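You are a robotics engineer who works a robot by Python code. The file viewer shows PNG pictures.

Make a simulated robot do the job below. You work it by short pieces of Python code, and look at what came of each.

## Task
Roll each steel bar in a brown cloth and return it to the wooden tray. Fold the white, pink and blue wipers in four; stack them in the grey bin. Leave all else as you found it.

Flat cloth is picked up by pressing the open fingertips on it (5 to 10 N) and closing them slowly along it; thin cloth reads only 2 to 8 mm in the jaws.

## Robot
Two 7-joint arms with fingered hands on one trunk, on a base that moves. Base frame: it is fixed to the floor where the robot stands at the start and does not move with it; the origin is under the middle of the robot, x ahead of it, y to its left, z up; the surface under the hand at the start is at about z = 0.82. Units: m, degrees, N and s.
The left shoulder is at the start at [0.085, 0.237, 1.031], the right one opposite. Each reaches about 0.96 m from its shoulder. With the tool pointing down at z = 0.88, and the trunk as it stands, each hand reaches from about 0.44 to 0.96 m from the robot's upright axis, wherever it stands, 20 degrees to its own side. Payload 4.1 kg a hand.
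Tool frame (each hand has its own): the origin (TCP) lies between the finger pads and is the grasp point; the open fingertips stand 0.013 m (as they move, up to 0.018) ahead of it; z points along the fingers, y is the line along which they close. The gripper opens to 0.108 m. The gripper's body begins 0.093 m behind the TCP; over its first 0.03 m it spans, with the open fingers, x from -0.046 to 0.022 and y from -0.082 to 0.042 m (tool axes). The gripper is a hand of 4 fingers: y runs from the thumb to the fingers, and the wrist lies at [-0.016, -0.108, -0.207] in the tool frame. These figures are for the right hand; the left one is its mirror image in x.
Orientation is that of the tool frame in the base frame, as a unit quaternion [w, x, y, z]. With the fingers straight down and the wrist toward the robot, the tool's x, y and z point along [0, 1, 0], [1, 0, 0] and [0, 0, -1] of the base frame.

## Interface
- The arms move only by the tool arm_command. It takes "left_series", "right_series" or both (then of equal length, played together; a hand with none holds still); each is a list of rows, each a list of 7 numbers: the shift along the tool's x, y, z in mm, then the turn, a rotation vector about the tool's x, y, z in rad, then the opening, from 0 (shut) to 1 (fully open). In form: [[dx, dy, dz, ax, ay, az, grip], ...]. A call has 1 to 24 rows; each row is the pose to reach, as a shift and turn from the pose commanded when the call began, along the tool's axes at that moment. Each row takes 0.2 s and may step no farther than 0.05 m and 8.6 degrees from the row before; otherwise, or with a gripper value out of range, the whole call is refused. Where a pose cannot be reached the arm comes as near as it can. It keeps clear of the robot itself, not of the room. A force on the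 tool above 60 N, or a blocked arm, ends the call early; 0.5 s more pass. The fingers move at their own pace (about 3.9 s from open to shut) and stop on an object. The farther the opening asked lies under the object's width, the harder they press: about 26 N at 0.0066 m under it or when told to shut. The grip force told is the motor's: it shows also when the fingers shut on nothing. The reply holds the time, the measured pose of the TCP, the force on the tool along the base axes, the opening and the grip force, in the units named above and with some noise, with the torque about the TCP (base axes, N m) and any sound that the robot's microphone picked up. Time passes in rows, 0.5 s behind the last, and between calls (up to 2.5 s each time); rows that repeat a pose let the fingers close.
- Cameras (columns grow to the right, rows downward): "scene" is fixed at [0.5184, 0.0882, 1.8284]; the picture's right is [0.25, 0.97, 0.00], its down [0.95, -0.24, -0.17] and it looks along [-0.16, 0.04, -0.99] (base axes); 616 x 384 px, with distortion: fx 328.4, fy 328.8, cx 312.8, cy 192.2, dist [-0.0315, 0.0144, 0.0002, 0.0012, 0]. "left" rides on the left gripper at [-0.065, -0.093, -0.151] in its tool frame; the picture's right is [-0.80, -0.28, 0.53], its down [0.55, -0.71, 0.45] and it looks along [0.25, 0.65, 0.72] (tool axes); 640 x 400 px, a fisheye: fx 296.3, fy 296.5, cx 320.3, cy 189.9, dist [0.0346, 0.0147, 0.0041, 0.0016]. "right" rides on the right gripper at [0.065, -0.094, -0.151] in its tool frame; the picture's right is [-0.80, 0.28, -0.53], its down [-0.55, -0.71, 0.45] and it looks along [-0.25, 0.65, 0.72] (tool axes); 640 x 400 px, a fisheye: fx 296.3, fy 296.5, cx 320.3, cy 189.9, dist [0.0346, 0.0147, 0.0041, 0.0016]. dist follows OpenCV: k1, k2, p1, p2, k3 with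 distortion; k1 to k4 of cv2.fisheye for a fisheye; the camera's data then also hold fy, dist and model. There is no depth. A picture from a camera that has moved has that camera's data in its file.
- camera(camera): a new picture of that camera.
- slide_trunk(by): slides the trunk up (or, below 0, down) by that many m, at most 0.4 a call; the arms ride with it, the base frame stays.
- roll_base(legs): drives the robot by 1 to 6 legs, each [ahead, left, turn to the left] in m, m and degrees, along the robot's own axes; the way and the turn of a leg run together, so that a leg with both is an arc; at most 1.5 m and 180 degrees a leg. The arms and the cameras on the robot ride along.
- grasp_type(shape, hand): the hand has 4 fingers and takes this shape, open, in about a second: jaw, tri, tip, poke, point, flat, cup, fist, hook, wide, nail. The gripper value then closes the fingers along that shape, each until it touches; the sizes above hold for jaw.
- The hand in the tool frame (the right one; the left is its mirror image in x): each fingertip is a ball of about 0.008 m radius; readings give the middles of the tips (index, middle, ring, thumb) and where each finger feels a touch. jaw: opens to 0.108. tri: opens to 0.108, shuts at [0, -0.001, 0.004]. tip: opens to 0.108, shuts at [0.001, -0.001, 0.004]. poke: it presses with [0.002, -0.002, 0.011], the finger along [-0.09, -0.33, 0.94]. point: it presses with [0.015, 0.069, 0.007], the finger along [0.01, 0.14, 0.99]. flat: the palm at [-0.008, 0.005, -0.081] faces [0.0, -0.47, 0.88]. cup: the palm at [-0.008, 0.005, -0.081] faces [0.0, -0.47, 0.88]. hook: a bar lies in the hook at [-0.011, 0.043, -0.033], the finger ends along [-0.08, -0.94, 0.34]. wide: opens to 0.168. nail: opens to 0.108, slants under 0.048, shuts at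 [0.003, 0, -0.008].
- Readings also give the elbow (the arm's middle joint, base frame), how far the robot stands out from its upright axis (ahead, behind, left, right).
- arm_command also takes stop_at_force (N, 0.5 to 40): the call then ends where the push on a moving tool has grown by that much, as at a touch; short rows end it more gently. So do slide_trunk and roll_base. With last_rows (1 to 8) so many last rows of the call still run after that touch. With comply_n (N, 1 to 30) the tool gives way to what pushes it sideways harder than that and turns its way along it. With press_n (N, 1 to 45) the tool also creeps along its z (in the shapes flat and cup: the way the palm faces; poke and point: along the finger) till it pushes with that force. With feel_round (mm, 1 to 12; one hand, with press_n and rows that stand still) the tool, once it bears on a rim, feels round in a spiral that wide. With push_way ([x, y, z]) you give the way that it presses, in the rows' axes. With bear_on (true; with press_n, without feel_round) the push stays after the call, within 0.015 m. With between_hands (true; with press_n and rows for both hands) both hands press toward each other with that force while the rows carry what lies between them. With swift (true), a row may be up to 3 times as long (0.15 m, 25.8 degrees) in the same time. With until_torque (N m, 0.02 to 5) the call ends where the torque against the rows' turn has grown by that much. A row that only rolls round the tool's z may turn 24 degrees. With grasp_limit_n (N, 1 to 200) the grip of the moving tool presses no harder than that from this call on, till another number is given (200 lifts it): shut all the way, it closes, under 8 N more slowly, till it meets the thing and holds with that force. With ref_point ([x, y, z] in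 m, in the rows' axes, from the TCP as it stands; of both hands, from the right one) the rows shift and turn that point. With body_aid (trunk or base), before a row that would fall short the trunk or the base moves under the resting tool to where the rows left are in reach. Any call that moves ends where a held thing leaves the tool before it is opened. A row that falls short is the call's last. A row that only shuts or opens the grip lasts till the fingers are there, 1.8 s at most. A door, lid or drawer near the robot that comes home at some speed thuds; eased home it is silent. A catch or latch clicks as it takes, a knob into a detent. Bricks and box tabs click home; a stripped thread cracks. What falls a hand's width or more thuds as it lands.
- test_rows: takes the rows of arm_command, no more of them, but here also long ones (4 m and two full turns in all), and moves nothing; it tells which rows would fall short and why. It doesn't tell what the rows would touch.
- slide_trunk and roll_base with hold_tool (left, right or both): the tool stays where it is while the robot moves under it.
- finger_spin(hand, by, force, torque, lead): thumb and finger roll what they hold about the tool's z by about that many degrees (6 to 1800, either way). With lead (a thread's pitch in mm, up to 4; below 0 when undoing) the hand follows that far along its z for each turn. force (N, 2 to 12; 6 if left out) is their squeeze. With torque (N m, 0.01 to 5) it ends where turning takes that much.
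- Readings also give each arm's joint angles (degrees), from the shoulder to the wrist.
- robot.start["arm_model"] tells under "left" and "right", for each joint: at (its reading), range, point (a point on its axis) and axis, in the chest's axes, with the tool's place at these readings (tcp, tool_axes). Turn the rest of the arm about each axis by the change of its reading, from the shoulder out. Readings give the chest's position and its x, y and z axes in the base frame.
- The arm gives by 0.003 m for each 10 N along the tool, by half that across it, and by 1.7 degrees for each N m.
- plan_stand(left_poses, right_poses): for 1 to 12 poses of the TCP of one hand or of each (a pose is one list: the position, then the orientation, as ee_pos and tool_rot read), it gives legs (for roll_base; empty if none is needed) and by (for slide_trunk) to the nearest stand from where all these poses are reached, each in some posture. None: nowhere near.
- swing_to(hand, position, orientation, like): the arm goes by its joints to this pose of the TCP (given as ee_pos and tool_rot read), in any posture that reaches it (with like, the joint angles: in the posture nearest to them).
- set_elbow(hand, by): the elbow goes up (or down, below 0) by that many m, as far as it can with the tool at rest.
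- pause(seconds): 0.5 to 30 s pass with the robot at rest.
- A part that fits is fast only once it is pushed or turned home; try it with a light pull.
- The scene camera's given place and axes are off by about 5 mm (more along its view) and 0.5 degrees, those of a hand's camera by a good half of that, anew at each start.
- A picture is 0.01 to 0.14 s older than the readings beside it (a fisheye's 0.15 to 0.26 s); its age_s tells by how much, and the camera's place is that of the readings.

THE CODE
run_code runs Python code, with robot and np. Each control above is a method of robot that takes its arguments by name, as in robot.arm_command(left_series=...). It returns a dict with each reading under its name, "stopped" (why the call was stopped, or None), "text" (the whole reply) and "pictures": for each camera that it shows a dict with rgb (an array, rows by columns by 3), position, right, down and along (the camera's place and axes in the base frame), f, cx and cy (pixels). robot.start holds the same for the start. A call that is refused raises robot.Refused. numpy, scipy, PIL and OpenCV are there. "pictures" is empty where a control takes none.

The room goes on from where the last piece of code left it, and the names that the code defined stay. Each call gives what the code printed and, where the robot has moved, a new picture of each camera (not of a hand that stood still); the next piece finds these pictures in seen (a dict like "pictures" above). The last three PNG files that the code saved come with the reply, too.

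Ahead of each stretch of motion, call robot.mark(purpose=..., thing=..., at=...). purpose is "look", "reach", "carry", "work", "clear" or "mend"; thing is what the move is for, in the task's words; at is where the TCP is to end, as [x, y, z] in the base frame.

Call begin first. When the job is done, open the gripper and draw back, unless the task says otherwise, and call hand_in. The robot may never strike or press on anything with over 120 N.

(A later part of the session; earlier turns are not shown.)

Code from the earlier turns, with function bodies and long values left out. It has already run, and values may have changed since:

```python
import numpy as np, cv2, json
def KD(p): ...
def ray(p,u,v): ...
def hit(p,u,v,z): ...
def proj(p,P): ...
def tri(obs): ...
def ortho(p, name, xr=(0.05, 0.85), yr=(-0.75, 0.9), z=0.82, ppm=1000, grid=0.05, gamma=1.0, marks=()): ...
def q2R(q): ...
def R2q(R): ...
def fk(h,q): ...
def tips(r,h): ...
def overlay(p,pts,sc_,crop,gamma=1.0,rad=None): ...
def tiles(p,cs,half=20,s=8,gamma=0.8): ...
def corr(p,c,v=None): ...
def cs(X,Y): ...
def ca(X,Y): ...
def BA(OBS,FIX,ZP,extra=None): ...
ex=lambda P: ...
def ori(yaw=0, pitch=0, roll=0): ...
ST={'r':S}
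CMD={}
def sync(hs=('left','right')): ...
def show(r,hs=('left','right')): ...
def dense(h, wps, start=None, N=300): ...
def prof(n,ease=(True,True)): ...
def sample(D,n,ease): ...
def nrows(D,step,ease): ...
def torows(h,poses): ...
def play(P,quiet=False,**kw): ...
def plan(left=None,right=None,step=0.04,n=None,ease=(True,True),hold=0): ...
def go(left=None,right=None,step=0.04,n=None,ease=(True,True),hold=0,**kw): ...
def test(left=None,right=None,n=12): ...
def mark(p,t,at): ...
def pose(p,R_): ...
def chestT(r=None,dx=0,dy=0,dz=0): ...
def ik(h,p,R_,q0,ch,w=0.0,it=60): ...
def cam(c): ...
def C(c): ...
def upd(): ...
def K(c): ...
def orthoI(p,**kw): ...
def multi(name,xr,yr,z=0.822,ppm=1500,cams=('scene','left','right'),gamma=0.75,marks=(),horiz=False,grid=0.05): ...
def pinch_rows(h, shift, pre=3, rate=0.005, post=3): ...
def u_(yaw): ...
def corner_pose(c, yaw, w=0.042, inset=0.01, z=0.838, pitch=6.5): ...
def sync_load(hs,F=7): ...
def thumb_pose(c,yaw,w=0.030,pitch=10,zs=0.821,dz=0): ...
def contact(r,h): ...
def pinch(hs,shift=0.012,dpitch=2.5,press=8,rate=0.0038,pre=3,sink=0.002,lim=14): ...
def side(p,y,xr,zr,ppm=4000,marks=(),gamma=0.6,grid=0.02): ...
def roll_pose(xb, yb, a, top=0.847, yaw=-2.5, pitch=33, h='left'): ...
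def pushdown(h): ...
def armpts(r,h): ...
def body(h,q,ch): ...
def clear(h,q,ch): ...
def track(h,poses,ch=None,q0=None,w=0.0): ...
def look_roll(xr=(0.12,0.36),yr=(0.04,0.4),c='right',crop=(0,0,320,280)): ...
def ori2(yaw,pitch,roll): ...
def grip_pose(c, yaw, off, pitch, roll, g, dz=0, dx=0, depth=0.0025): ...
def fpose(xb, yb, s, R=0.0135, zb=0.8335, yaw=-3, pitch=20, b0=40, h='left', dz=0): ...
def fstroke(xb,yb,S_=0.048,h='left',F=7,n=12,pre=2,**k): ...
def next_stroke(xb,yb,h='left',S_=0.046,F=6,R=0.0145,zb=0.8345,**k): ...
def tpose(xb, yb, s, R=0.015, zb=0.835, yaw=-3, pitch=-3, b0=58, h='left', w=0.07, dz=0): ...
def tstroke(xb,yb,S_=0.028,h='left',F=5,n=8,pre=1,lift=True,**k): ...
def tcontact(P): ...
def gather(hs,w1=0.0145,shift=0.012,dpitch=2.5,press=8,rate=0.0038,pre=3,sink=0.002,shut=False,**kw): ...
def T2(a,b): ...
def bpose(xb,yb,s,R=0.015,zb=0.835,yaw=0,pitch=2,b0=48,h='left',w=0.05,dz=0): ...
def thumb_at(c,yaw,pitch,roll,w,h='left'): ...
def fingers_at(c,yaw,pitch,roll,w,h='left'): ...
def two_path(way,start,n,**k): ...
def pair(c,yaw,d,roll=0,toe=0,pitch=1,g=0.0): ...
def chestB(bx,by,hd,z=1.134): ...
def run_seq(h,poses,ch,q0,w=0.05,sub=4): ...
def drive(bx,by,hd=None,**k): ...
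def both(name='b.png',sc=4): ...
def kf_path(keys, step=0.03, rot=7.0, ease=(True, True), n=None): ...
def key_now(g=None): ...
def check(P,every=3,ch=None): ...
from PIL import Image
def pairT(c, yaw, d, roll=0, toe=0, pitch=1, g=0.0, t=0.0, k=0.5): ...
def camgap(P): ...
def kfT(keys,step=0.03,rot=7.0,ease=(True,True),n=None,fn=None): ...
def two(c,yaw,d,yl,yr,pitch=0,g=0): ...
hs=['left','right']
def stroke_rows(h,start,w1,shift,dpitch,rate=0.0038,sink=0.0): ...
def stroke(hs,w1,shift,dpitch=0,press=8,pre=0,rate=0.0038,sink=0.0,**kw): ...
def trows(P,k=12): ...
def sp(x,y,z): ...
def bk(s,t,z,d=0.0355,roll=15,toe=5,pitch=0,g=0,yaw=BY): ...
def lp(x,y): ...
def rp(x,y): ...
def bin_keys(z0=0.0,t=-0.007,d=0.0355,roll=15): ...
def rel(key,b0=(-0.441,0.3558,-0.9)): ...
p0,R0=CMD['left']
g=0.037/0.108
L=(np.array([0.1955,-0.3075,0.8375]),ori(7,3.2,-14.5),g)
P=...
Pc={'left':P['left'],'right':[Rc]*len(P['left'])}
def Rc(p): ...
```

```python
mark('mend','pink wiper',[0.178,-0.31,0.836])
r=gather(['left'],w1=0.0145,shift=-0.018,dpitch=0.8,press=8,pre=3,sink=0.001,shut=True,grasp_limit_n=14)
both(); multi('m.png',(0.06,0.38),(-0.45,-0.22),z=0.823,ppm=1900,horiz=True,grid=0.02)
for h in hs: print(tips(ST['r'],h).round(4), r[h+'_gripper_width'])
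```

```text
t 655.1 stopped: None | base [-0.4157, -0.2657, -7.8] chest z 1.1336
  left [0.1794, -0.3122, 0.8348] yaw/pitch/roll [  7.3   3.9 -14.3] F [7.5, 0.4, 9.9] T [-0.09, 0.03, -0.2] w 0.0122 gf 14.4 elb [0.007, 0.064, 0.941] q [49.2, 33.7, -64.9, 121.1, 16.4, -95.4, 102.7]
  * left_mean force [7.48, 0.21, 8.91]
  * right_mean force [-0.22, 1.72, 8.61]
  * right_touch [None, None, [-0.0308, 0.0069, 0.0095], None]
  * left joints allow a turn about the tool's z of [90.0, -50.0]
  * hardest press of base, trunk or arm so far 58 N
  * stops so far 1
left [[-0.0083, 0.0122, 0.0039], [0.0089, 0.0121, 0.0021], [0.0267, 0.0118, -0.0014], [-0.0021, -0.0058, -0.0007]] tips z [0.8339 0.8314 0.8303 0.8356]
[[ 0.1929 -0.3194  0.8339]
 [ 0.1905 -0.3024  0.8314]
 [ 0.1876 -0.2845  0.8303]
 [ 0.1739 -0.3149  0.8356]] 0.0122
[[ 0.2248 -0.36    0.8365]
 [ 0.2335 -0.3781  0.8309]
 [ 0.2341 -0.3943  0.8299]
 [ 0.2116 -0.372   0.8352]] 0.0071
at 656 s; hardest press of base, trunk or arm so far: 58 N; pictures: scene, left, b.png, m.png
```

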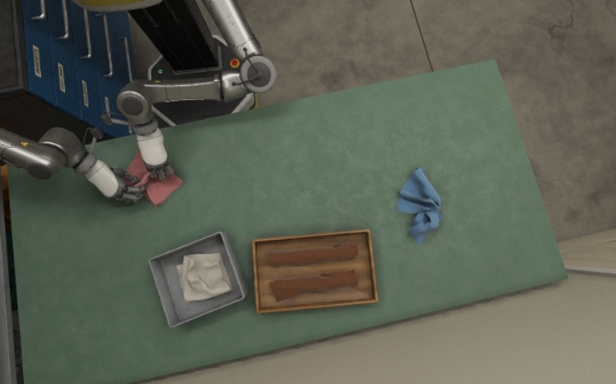

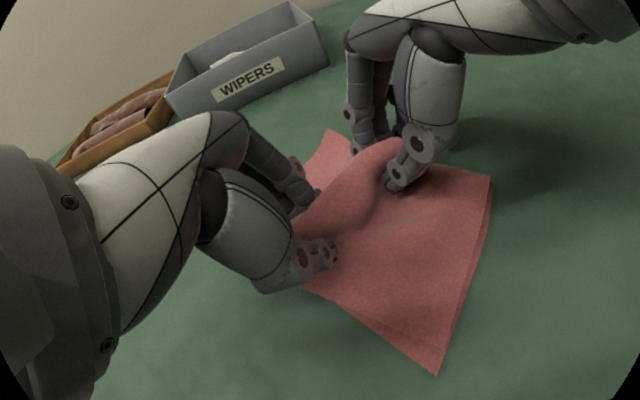

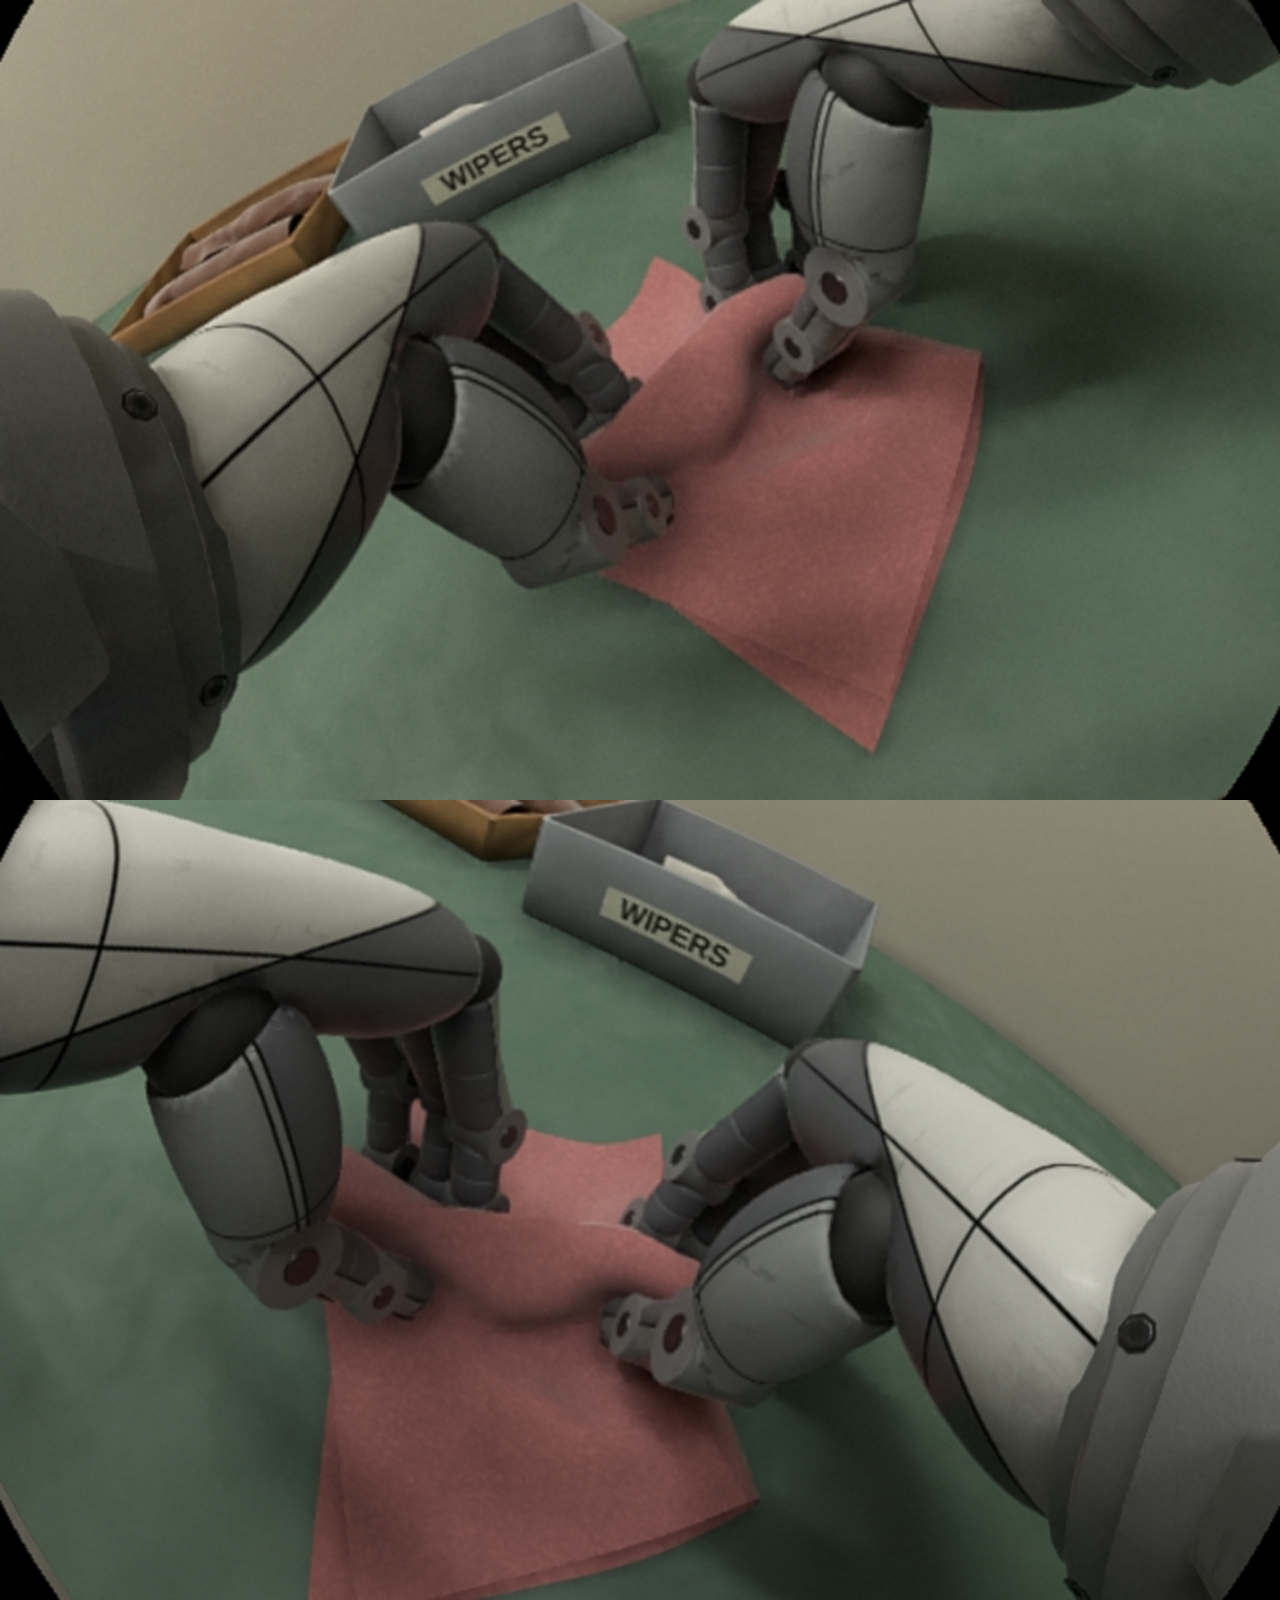

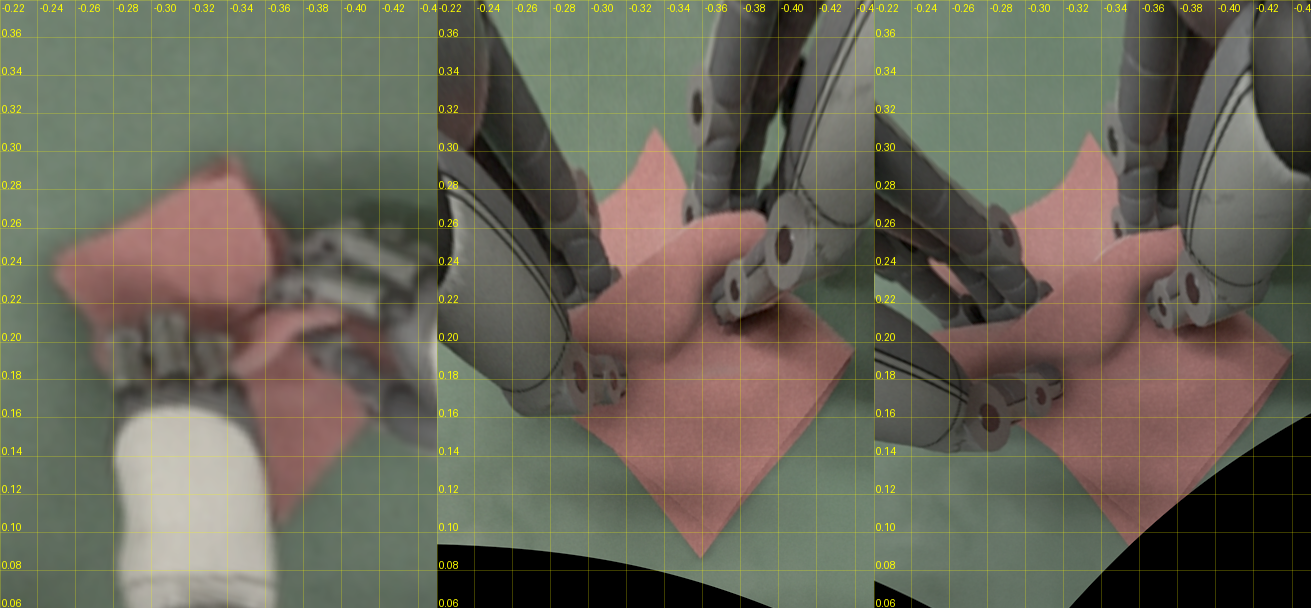

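```python
p0,R0=CMD['right']; uu=u_(33)
Rr=(p0*[1,1,0]+uu*0.004+[0,0,0.844],ori(19,2,16),0.034/0.108)
P=plan(right=[(p0+[0,0,0.003]-uu*0.002,ori(17.5,3.5,16.5),0.022/0.108),Rr],step=0.004,n=6)
print(camgap({'right':P['right'],'left':[(*CMD['left'],0)]*len(P['right'])}))
mark('mend','pink wiper',Rr[0])
r=play(P)
both(); multi('m.png',(0.06,0.38),(-0.47,-0.22),z=0.823,ppm=1900,horiz=True,grid=0.02)
for h in hs: print(tips(ST['r'],h).round(4), r[h+'_gripper_width'])
```

```text
0.0443233323637649
t 657.5 stopped: None | base [-0.4157, -0.2657, -7.8] chest z 1.1341
  right [0.2213, -0.3716, 0.8411] yaw/pitch/roll [18.6  1.3 16.5] F [-1.0, 0.4, -2.7] T [0.2, -0.2, -0.1] w 0.0332 gf 0.1 elb [-0.018, -0.581, 1.312] q [114.3, 30.8, -138.9, 87.9, -109.7, -3.5, -90.3]
  * right joints allow a turn about the tool's z of [190.0, -140.0]
  * hardest press of base, trunk or arm so far 58 N
  * stops so far 1
[[ 0.1904 -0.3187  0.8332]
 [ 0.1893 -0.3017  0.8293]
 [ 0.1865 -0.2849  0.8309]
 [ 0.172  -0.3132  0.8335]] 0.0089
[[ 0.241  -0.3544  0.84  ]
 [ 0.246  -0.3721  0.8348]
 [ 0.2535 -0.3887  0.8342]
 [ 0.1974 -0.3812  0.8376]] 0.0332
at 658 s; hardest press of base, trunk or arm so far: 58 N; pictures: scene, right, left, b.png, m.png
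```

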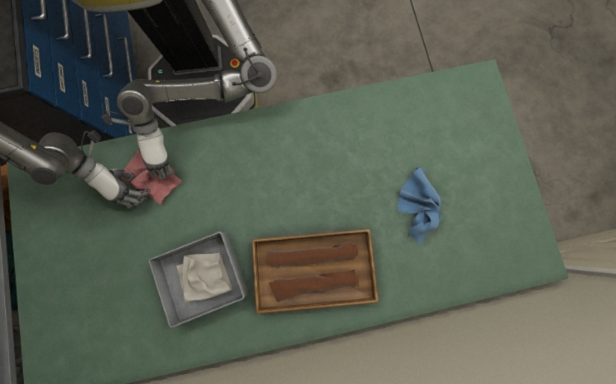

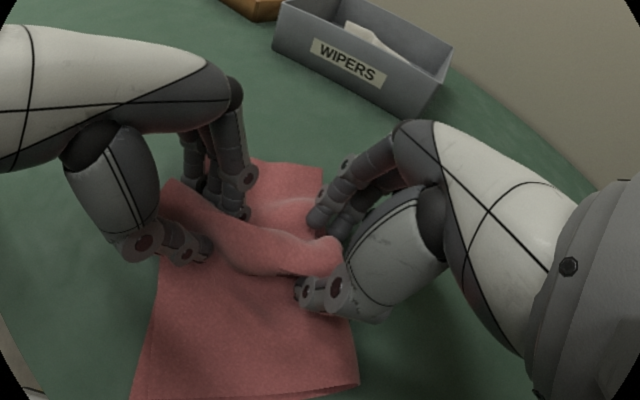

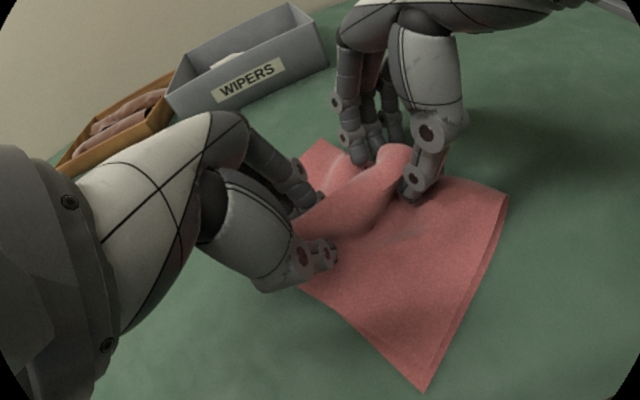

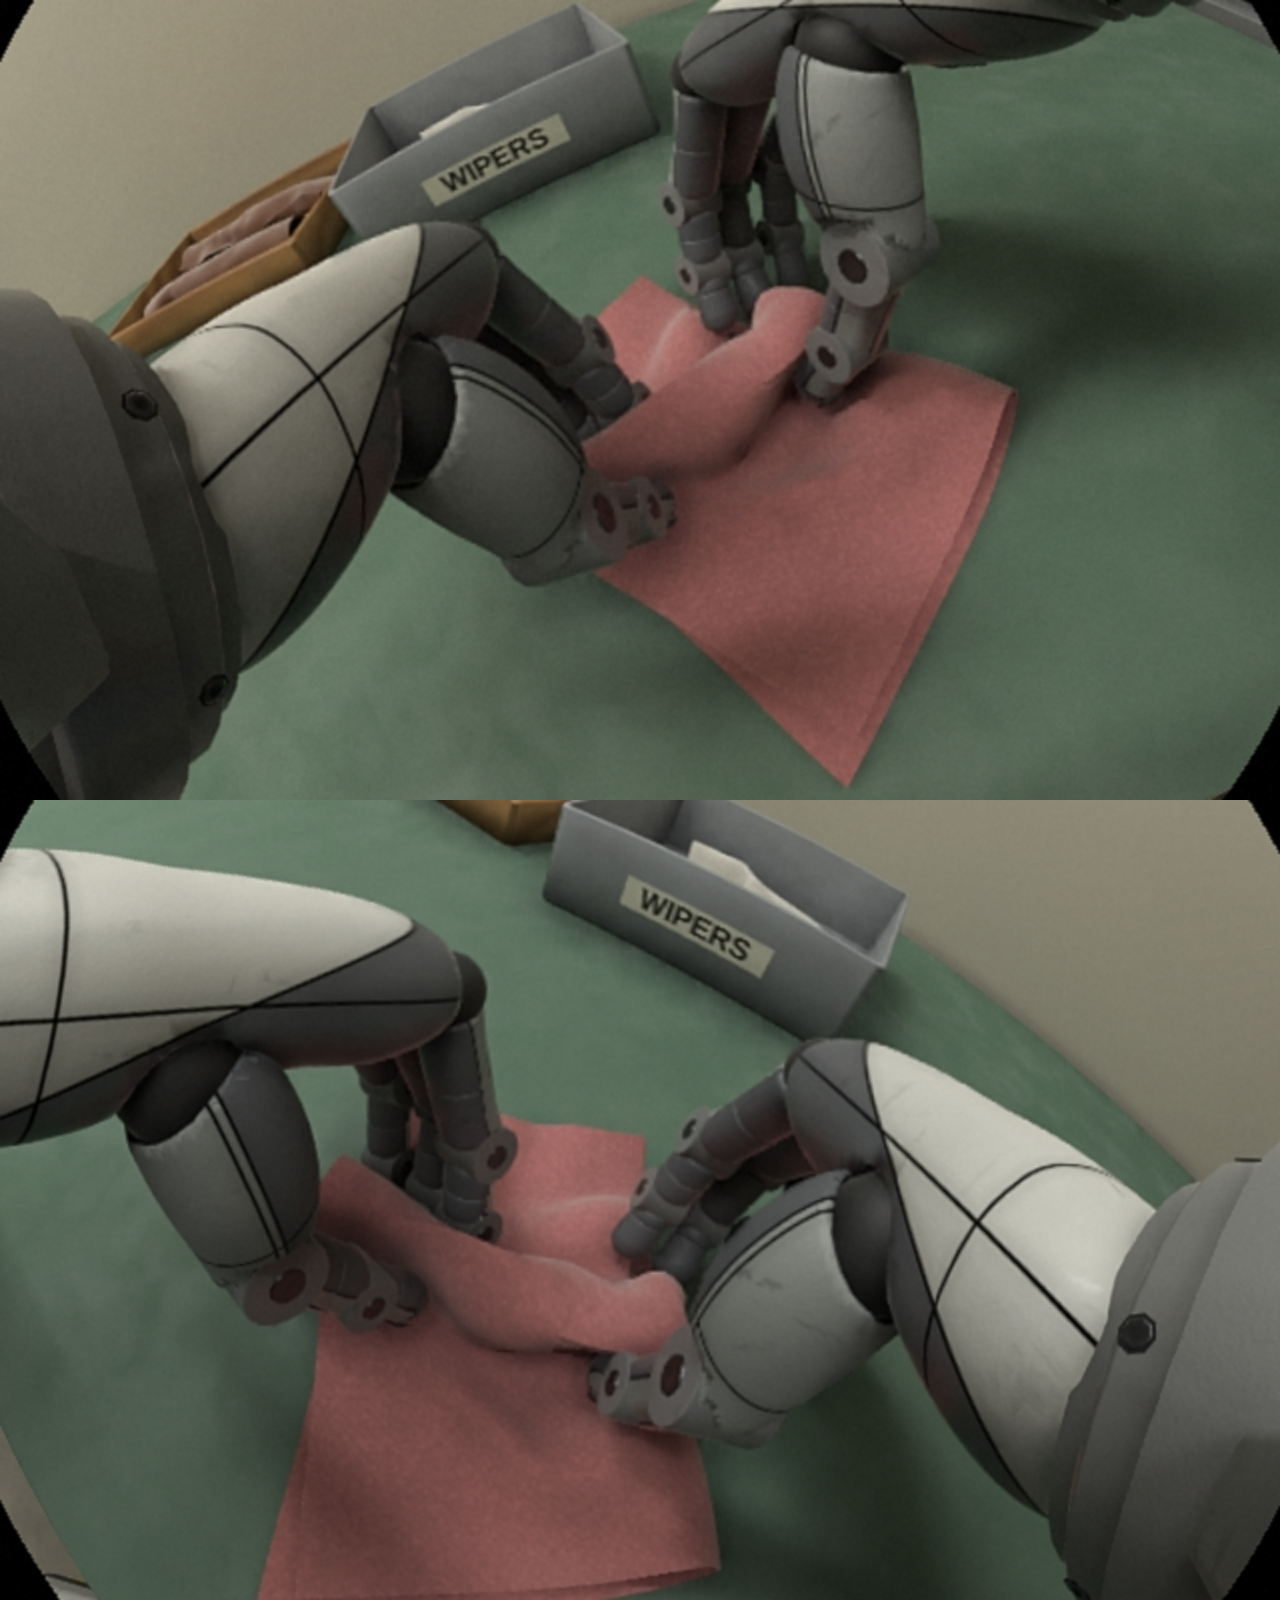

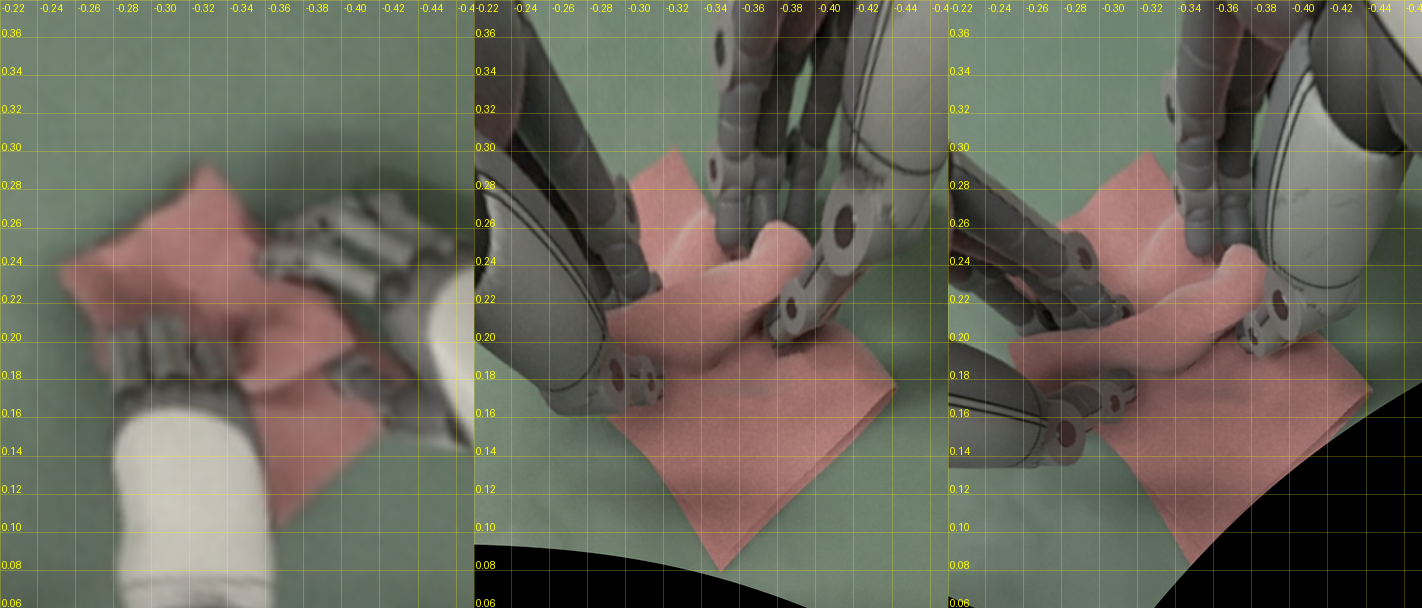

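```python
Rr=(np.array([0.2205,-0.3655,0.8385]),ori(25,-1.5,15.5),0.034/0.108)
P=plan(right=[Rr],step=0.006,n=3)
print(camgap({'right':P['right'],'left':[(*CMD['left'],0)]*len(P['right'])}))
mark('mend','pink wiper',Rr[0])
r=play(P,quiet=True)
r=gather(['right'],w1=0.0145,shift=0.009,dpitch=1.0,press=5,pre=2,sink=0.0,shut=True,grasp_limit_n=14)
both(); multi('m.png',(0.06,0.38),(-0.47,-0.22),z=0.823,ppm=1900,horiz=True,grid=0.02)
for h in hs: print(tips(ST['r'],h).round(4), r[h+'_gripper_width'])
```

```text
0.0557706279321999
t 661.8 stopped: None | base [-0.4157, -0.2657, -7.8] chest z 1.1344
  right [0.226, -0.3614, 0.8371] yaw/pitch/roll [25.3 -1.1 16.1] F [-1.5, 0.4, 5.1] T [-0.13, -0.33, -0.06] w 0.0127 gf 14.5 elb [-0.012, -0.523, 1.316] q [117.5, 22.1, -146.5, 82.8, -120.6, -14.4, -75.6]
  * left_mean force [4.15, 0.6, 9.46]
  * right_mean force [-1.5, -0.33, 5.18]
  * right_touch [None, None, [-0.0307, 0.0073, 0.0084], None]
  * right joints allow a turn about the tool's z of [10.0, -110.0]
  * hardest press of base, trunk or arm so far 58 N
  * stops so far 1
right [[0.0076, 0.0101, 0.0034], [-0.0103, 0.0133, 0.0033], [-0.0268, 0.0091, -0.0001], [0.0009, -0.0064, 0.0009]] tips z [0.8358 0.8308 0.8296 0.8366]
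[[ 0.1913 -0.3183  0.8333]
 [ 0.1887 -0.3019  0.8308]
 [ 0.1864 -0.2847  0.8307]
 [ 0.172  -0.313   0.8334]] 0.0086
[[ 0.2315 -0.3496  0.8358]
 [ 0.2418 -0.3638  0.8308]
 [ 0.2452 -0.3808  0.8296]
 [ 0.2197 -0.3632  0.8366]] 0.0127
at 662 s; hardest press of base, trunk or arm so far: 58 N; pictures: scene, right, b.png, m.png
```

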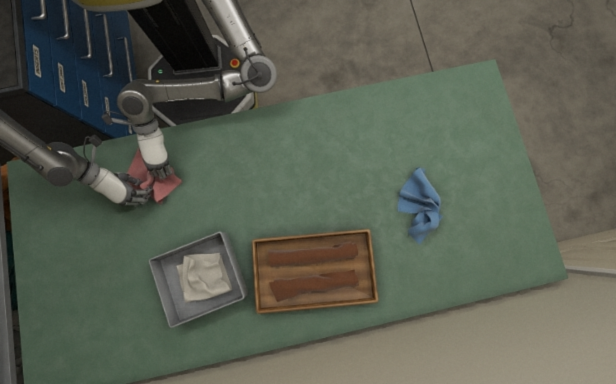

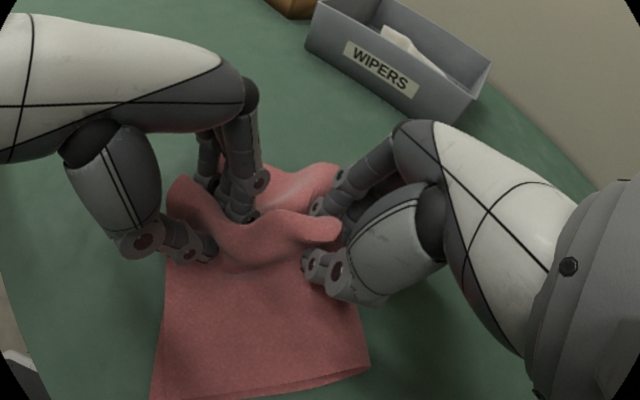

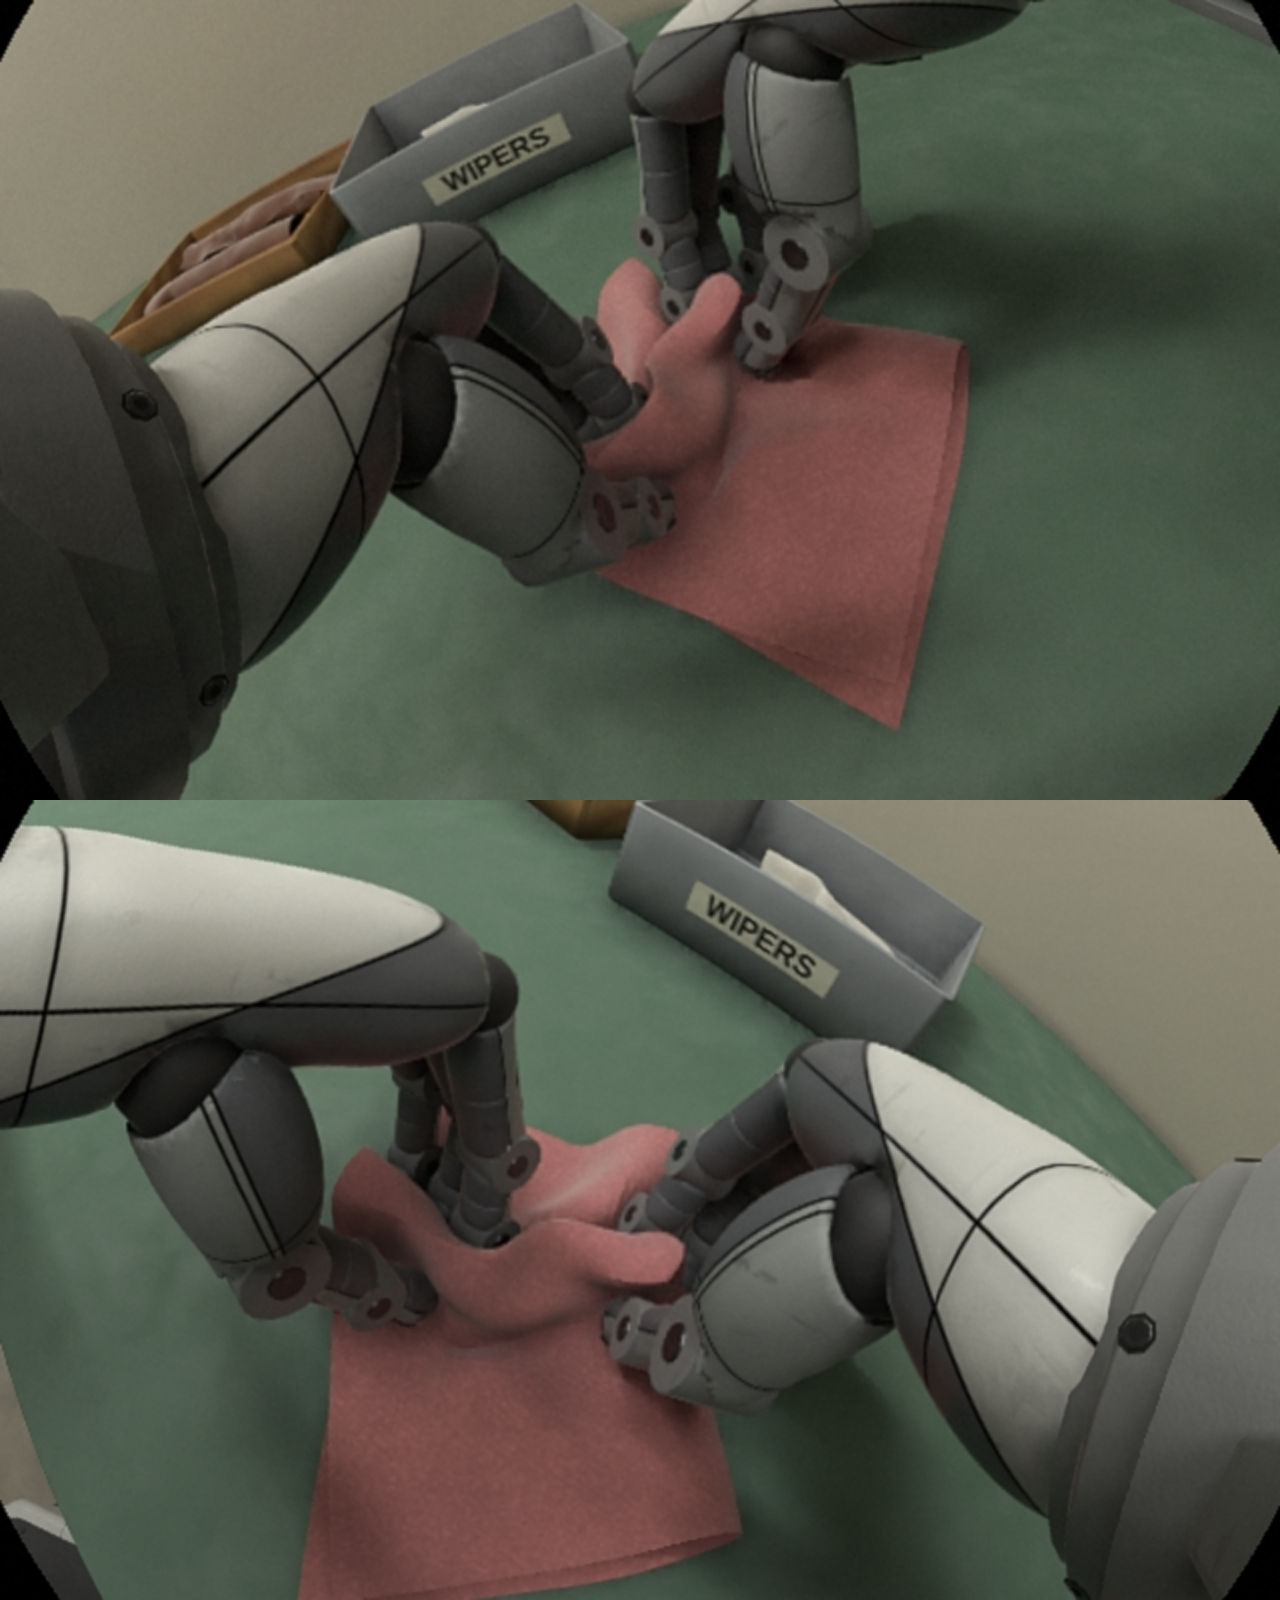

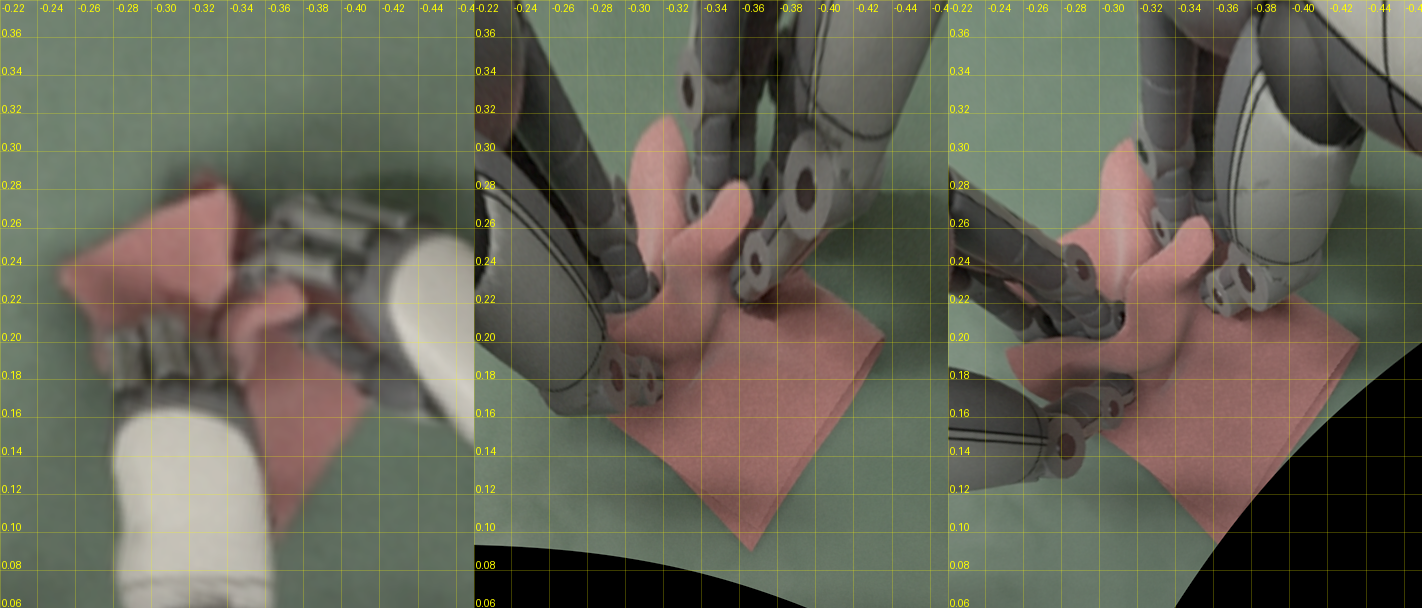

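```python
def pr2(c,line,d,yl,yr,roll=15.7,pitch=2,g=0,dz=0):
    c=np.array(c,float); v=u_(line+90)
    return (c+v*d+[0,0,dz],ori(yl,pitch,-roll),g),(c-v*d-[0,0,dz],ori(yr,pitch,roll),g)
c0=(CMD['left'][0]+CMD['right'][0])/2
W=[pr2([c0[0],c0[1],0.862],42,0.034,9,25,15.5,1,dz=0.002),pr2([c0[0],c0[1],0.90],32,0.034,10,24,15.7,1,dz=0.005),pr2([c0[0]-0.004,c0[1],0.945],10,0.0345,2,13,15.9,1,dz=0.007),pr2([c0[0]-0.01,c0[1],0.975],-2.3,0.0345,-7.8,3.2,15.9,0,dz=0.007)]
P=plan(left=[w[0] for w in W],right=[w[1] for w in W],step=0.018)
print(len(P['left']),camgap(P)); check(P,every=2); trows(P)
```

```text
12 0.04403913474580134
left err 0.0000 margin [(18, 5), (16, 5), (17, 5), (17, 3), (17, 3), (17, 3), (18, 3)] clear 0.066 [ 72.  51. -64. 126.  50. -80.  96.]
right err 0.0106 margin [(-2, 7), (-2, 7), (-5, 7), (-9, 7), (-11, 7), (-12, 7), (-12, 7)] clear 0.169 [ 139.   26. -147.  102. -121.    1.  -50.]
every row is in reach
left fingertips at the last pose, as now bent (base frame): [[0.203, -0.312, 0.977], [0.205, -0.295, 0.973], [0.208, -0.277, 0.972], [0.186, -0.302, 0.978]]
right fingertips at the last pose, as now bent (base frame): [[0.202, -0.363, 0.966], [0.205, -0.38, 0.961], [0.202, -0.398, 0.959], [0.185, -0.371, 0.966]]
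at 662 s; hardest press of base, trunk or arm so far: 58 N; pictures: scene
```

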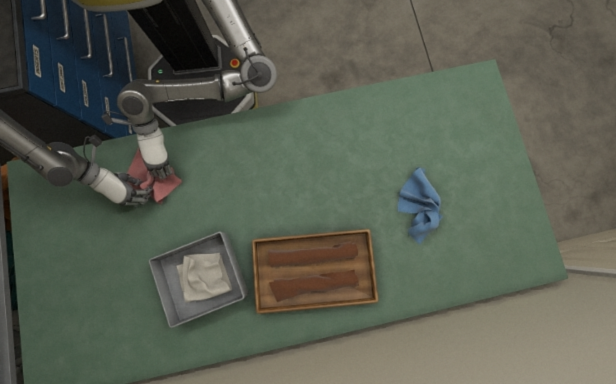

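```python
mark('work','pink wiper',(W[-1][0][0]+W[-1][1][0])/2)
r=play(P)
both()
```

```text
t 665.5 stopped: None | base [-0.4157, -0.2657, -7.8] chest z 1.1335
  left [0.1926, -0.3013, 0.9788] yaw/pitch/roll [ -8.1  -0.3 -16.1] F [0.2, 1.7, 0.0] T [-0.27, -0.18, -0.1] w 0.0061 gf 14.4 elb [0.039, 0.088, 1.023] q [59.0, 40.9, -47.1, 125.9, 44.6, -93.2, 85.2]
  right [0.1912, -0.3718, 0.9665] yaw/pitch/roll [ 3.1  0.3 16.1] F [0.2, 0.6, -1.6] T [-0.02, -0.14, 0.01] w 0.0061 gf 6.1 elb [-0.094, -0.514, 1.438] q [138.0, 27.8, -147.1, 101.9, -115.2, 1.4, -57.3]
  * left joints allow a turn about the tool's z of [240.0, -70.0]
  * right joints allow a turn about the tool's z of [0.0, -170.0]
  * hardest press of base, trunk or arm so far 58 N
  * stops so far 1
at 666 s; hardest press of base, trunk or arm so far: 58 N; pictures: scene, right, left, b.png
```

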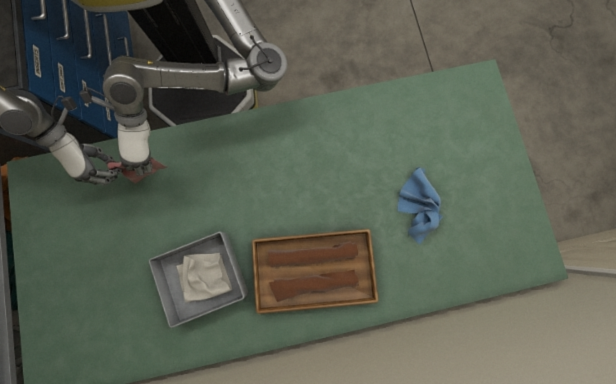

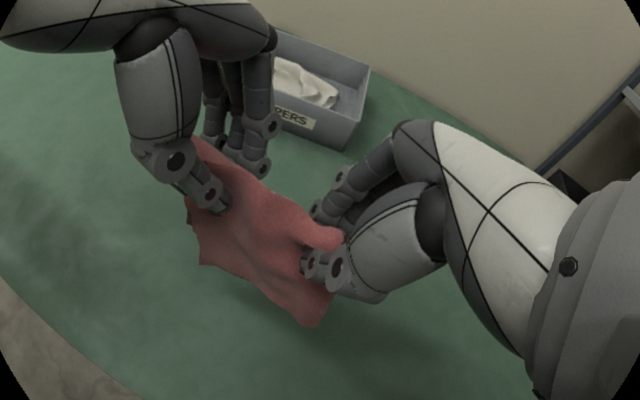

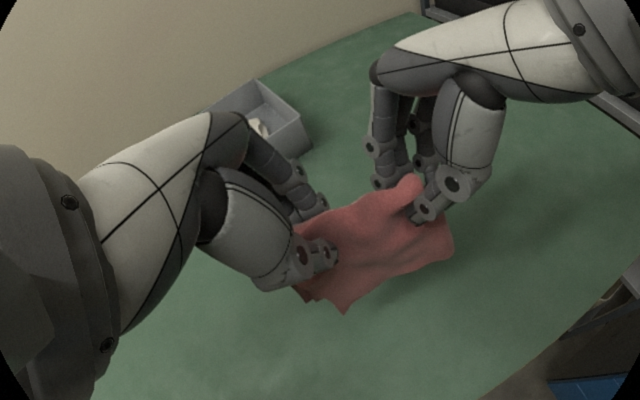

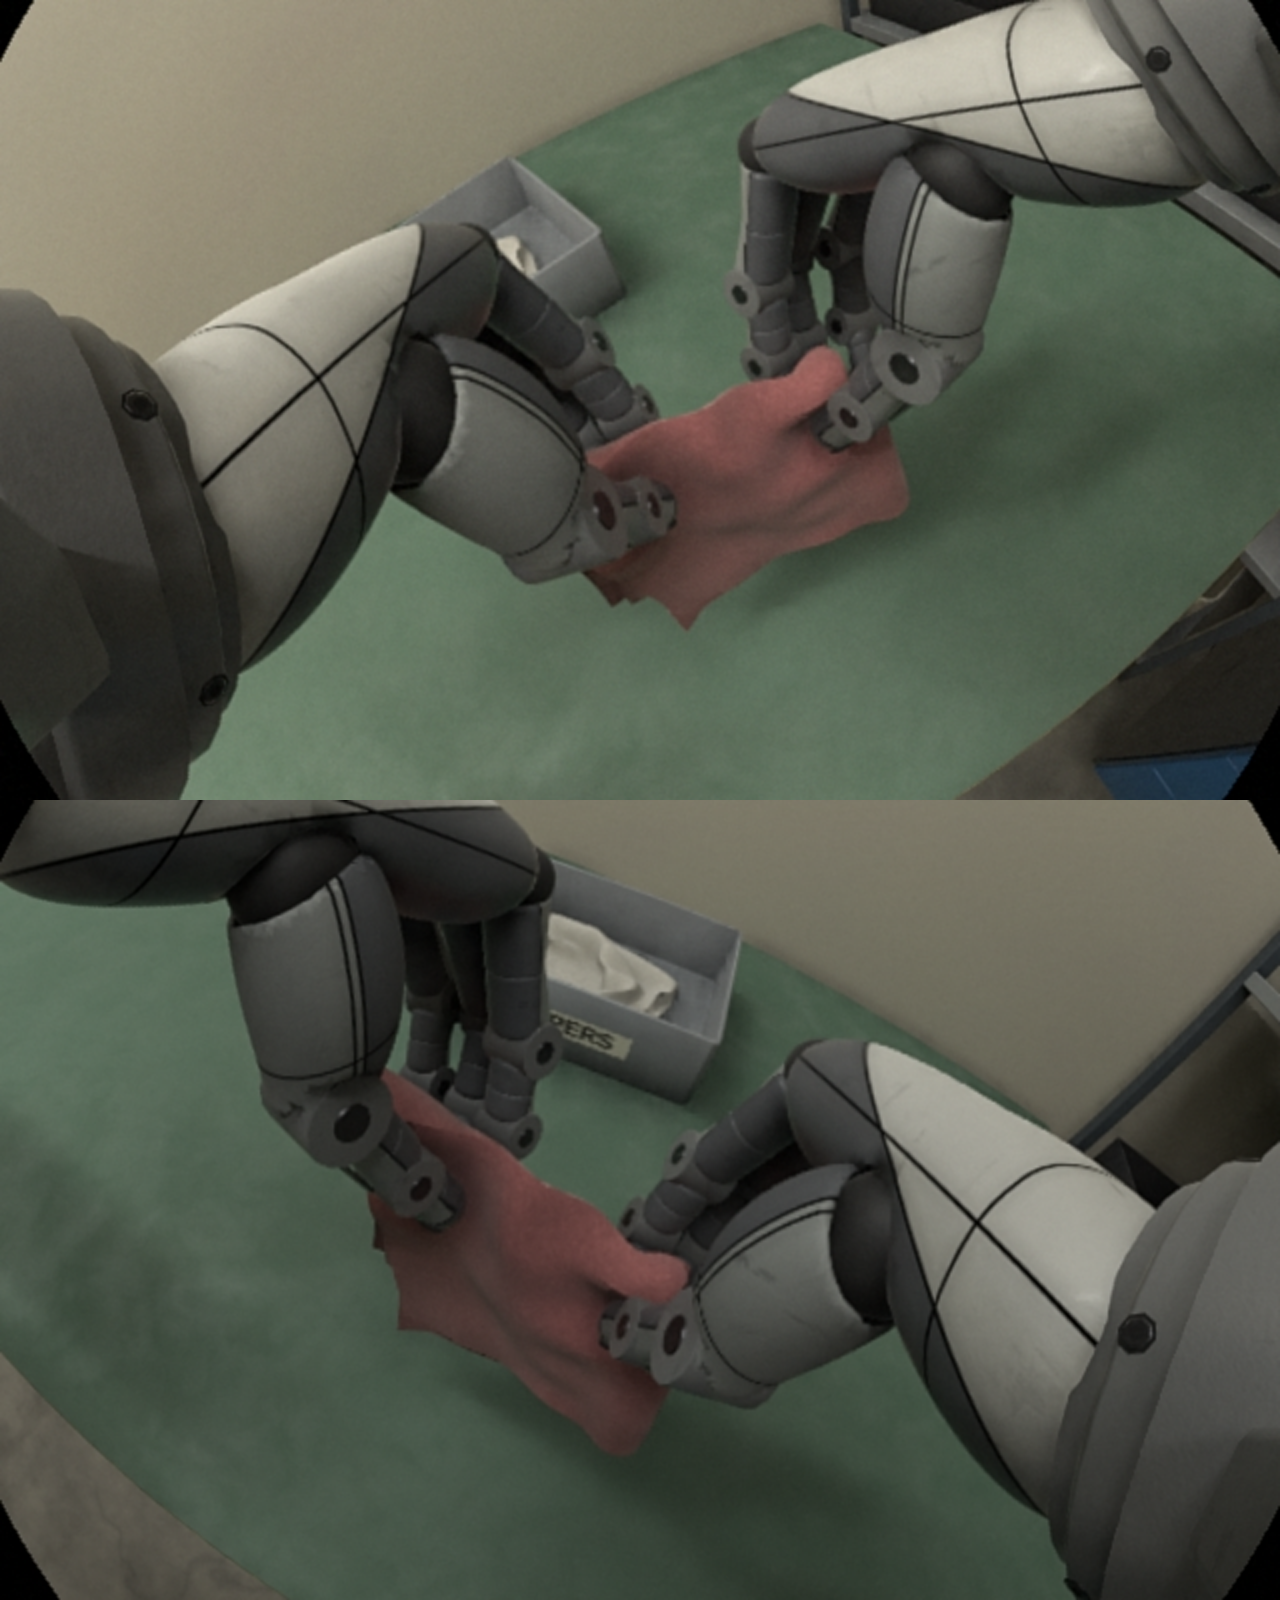

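```python
both()
Image.fromarray(np.vstack([overlay(K('left'),[],5,(260,160,500,330),0.6),overlay(K('right'),[],5,(150,130,390,340),0.6)])).save('z.png')
Image.fromarray(overlay(K('scene'),[],10,(80,130,190,200),0.7)).save('s.png')
print(tri([(K('left'),344,314),(K('right'),200,264)]))
print(tri([(K('left'),306,302),(K('right'),187,223)]))
```

```text
(array([ 0.18228989, -0.2847434 ,  0.85750439]), [0.0004, 0.0004])
(array([ 0.19952513, -0.26187268,  0.89014421]), [0.0002, 0.0002])
at 666 s; hardest press of base, trunk or arm so far: 58 N; pictures: b.png, z.png, s.png
```

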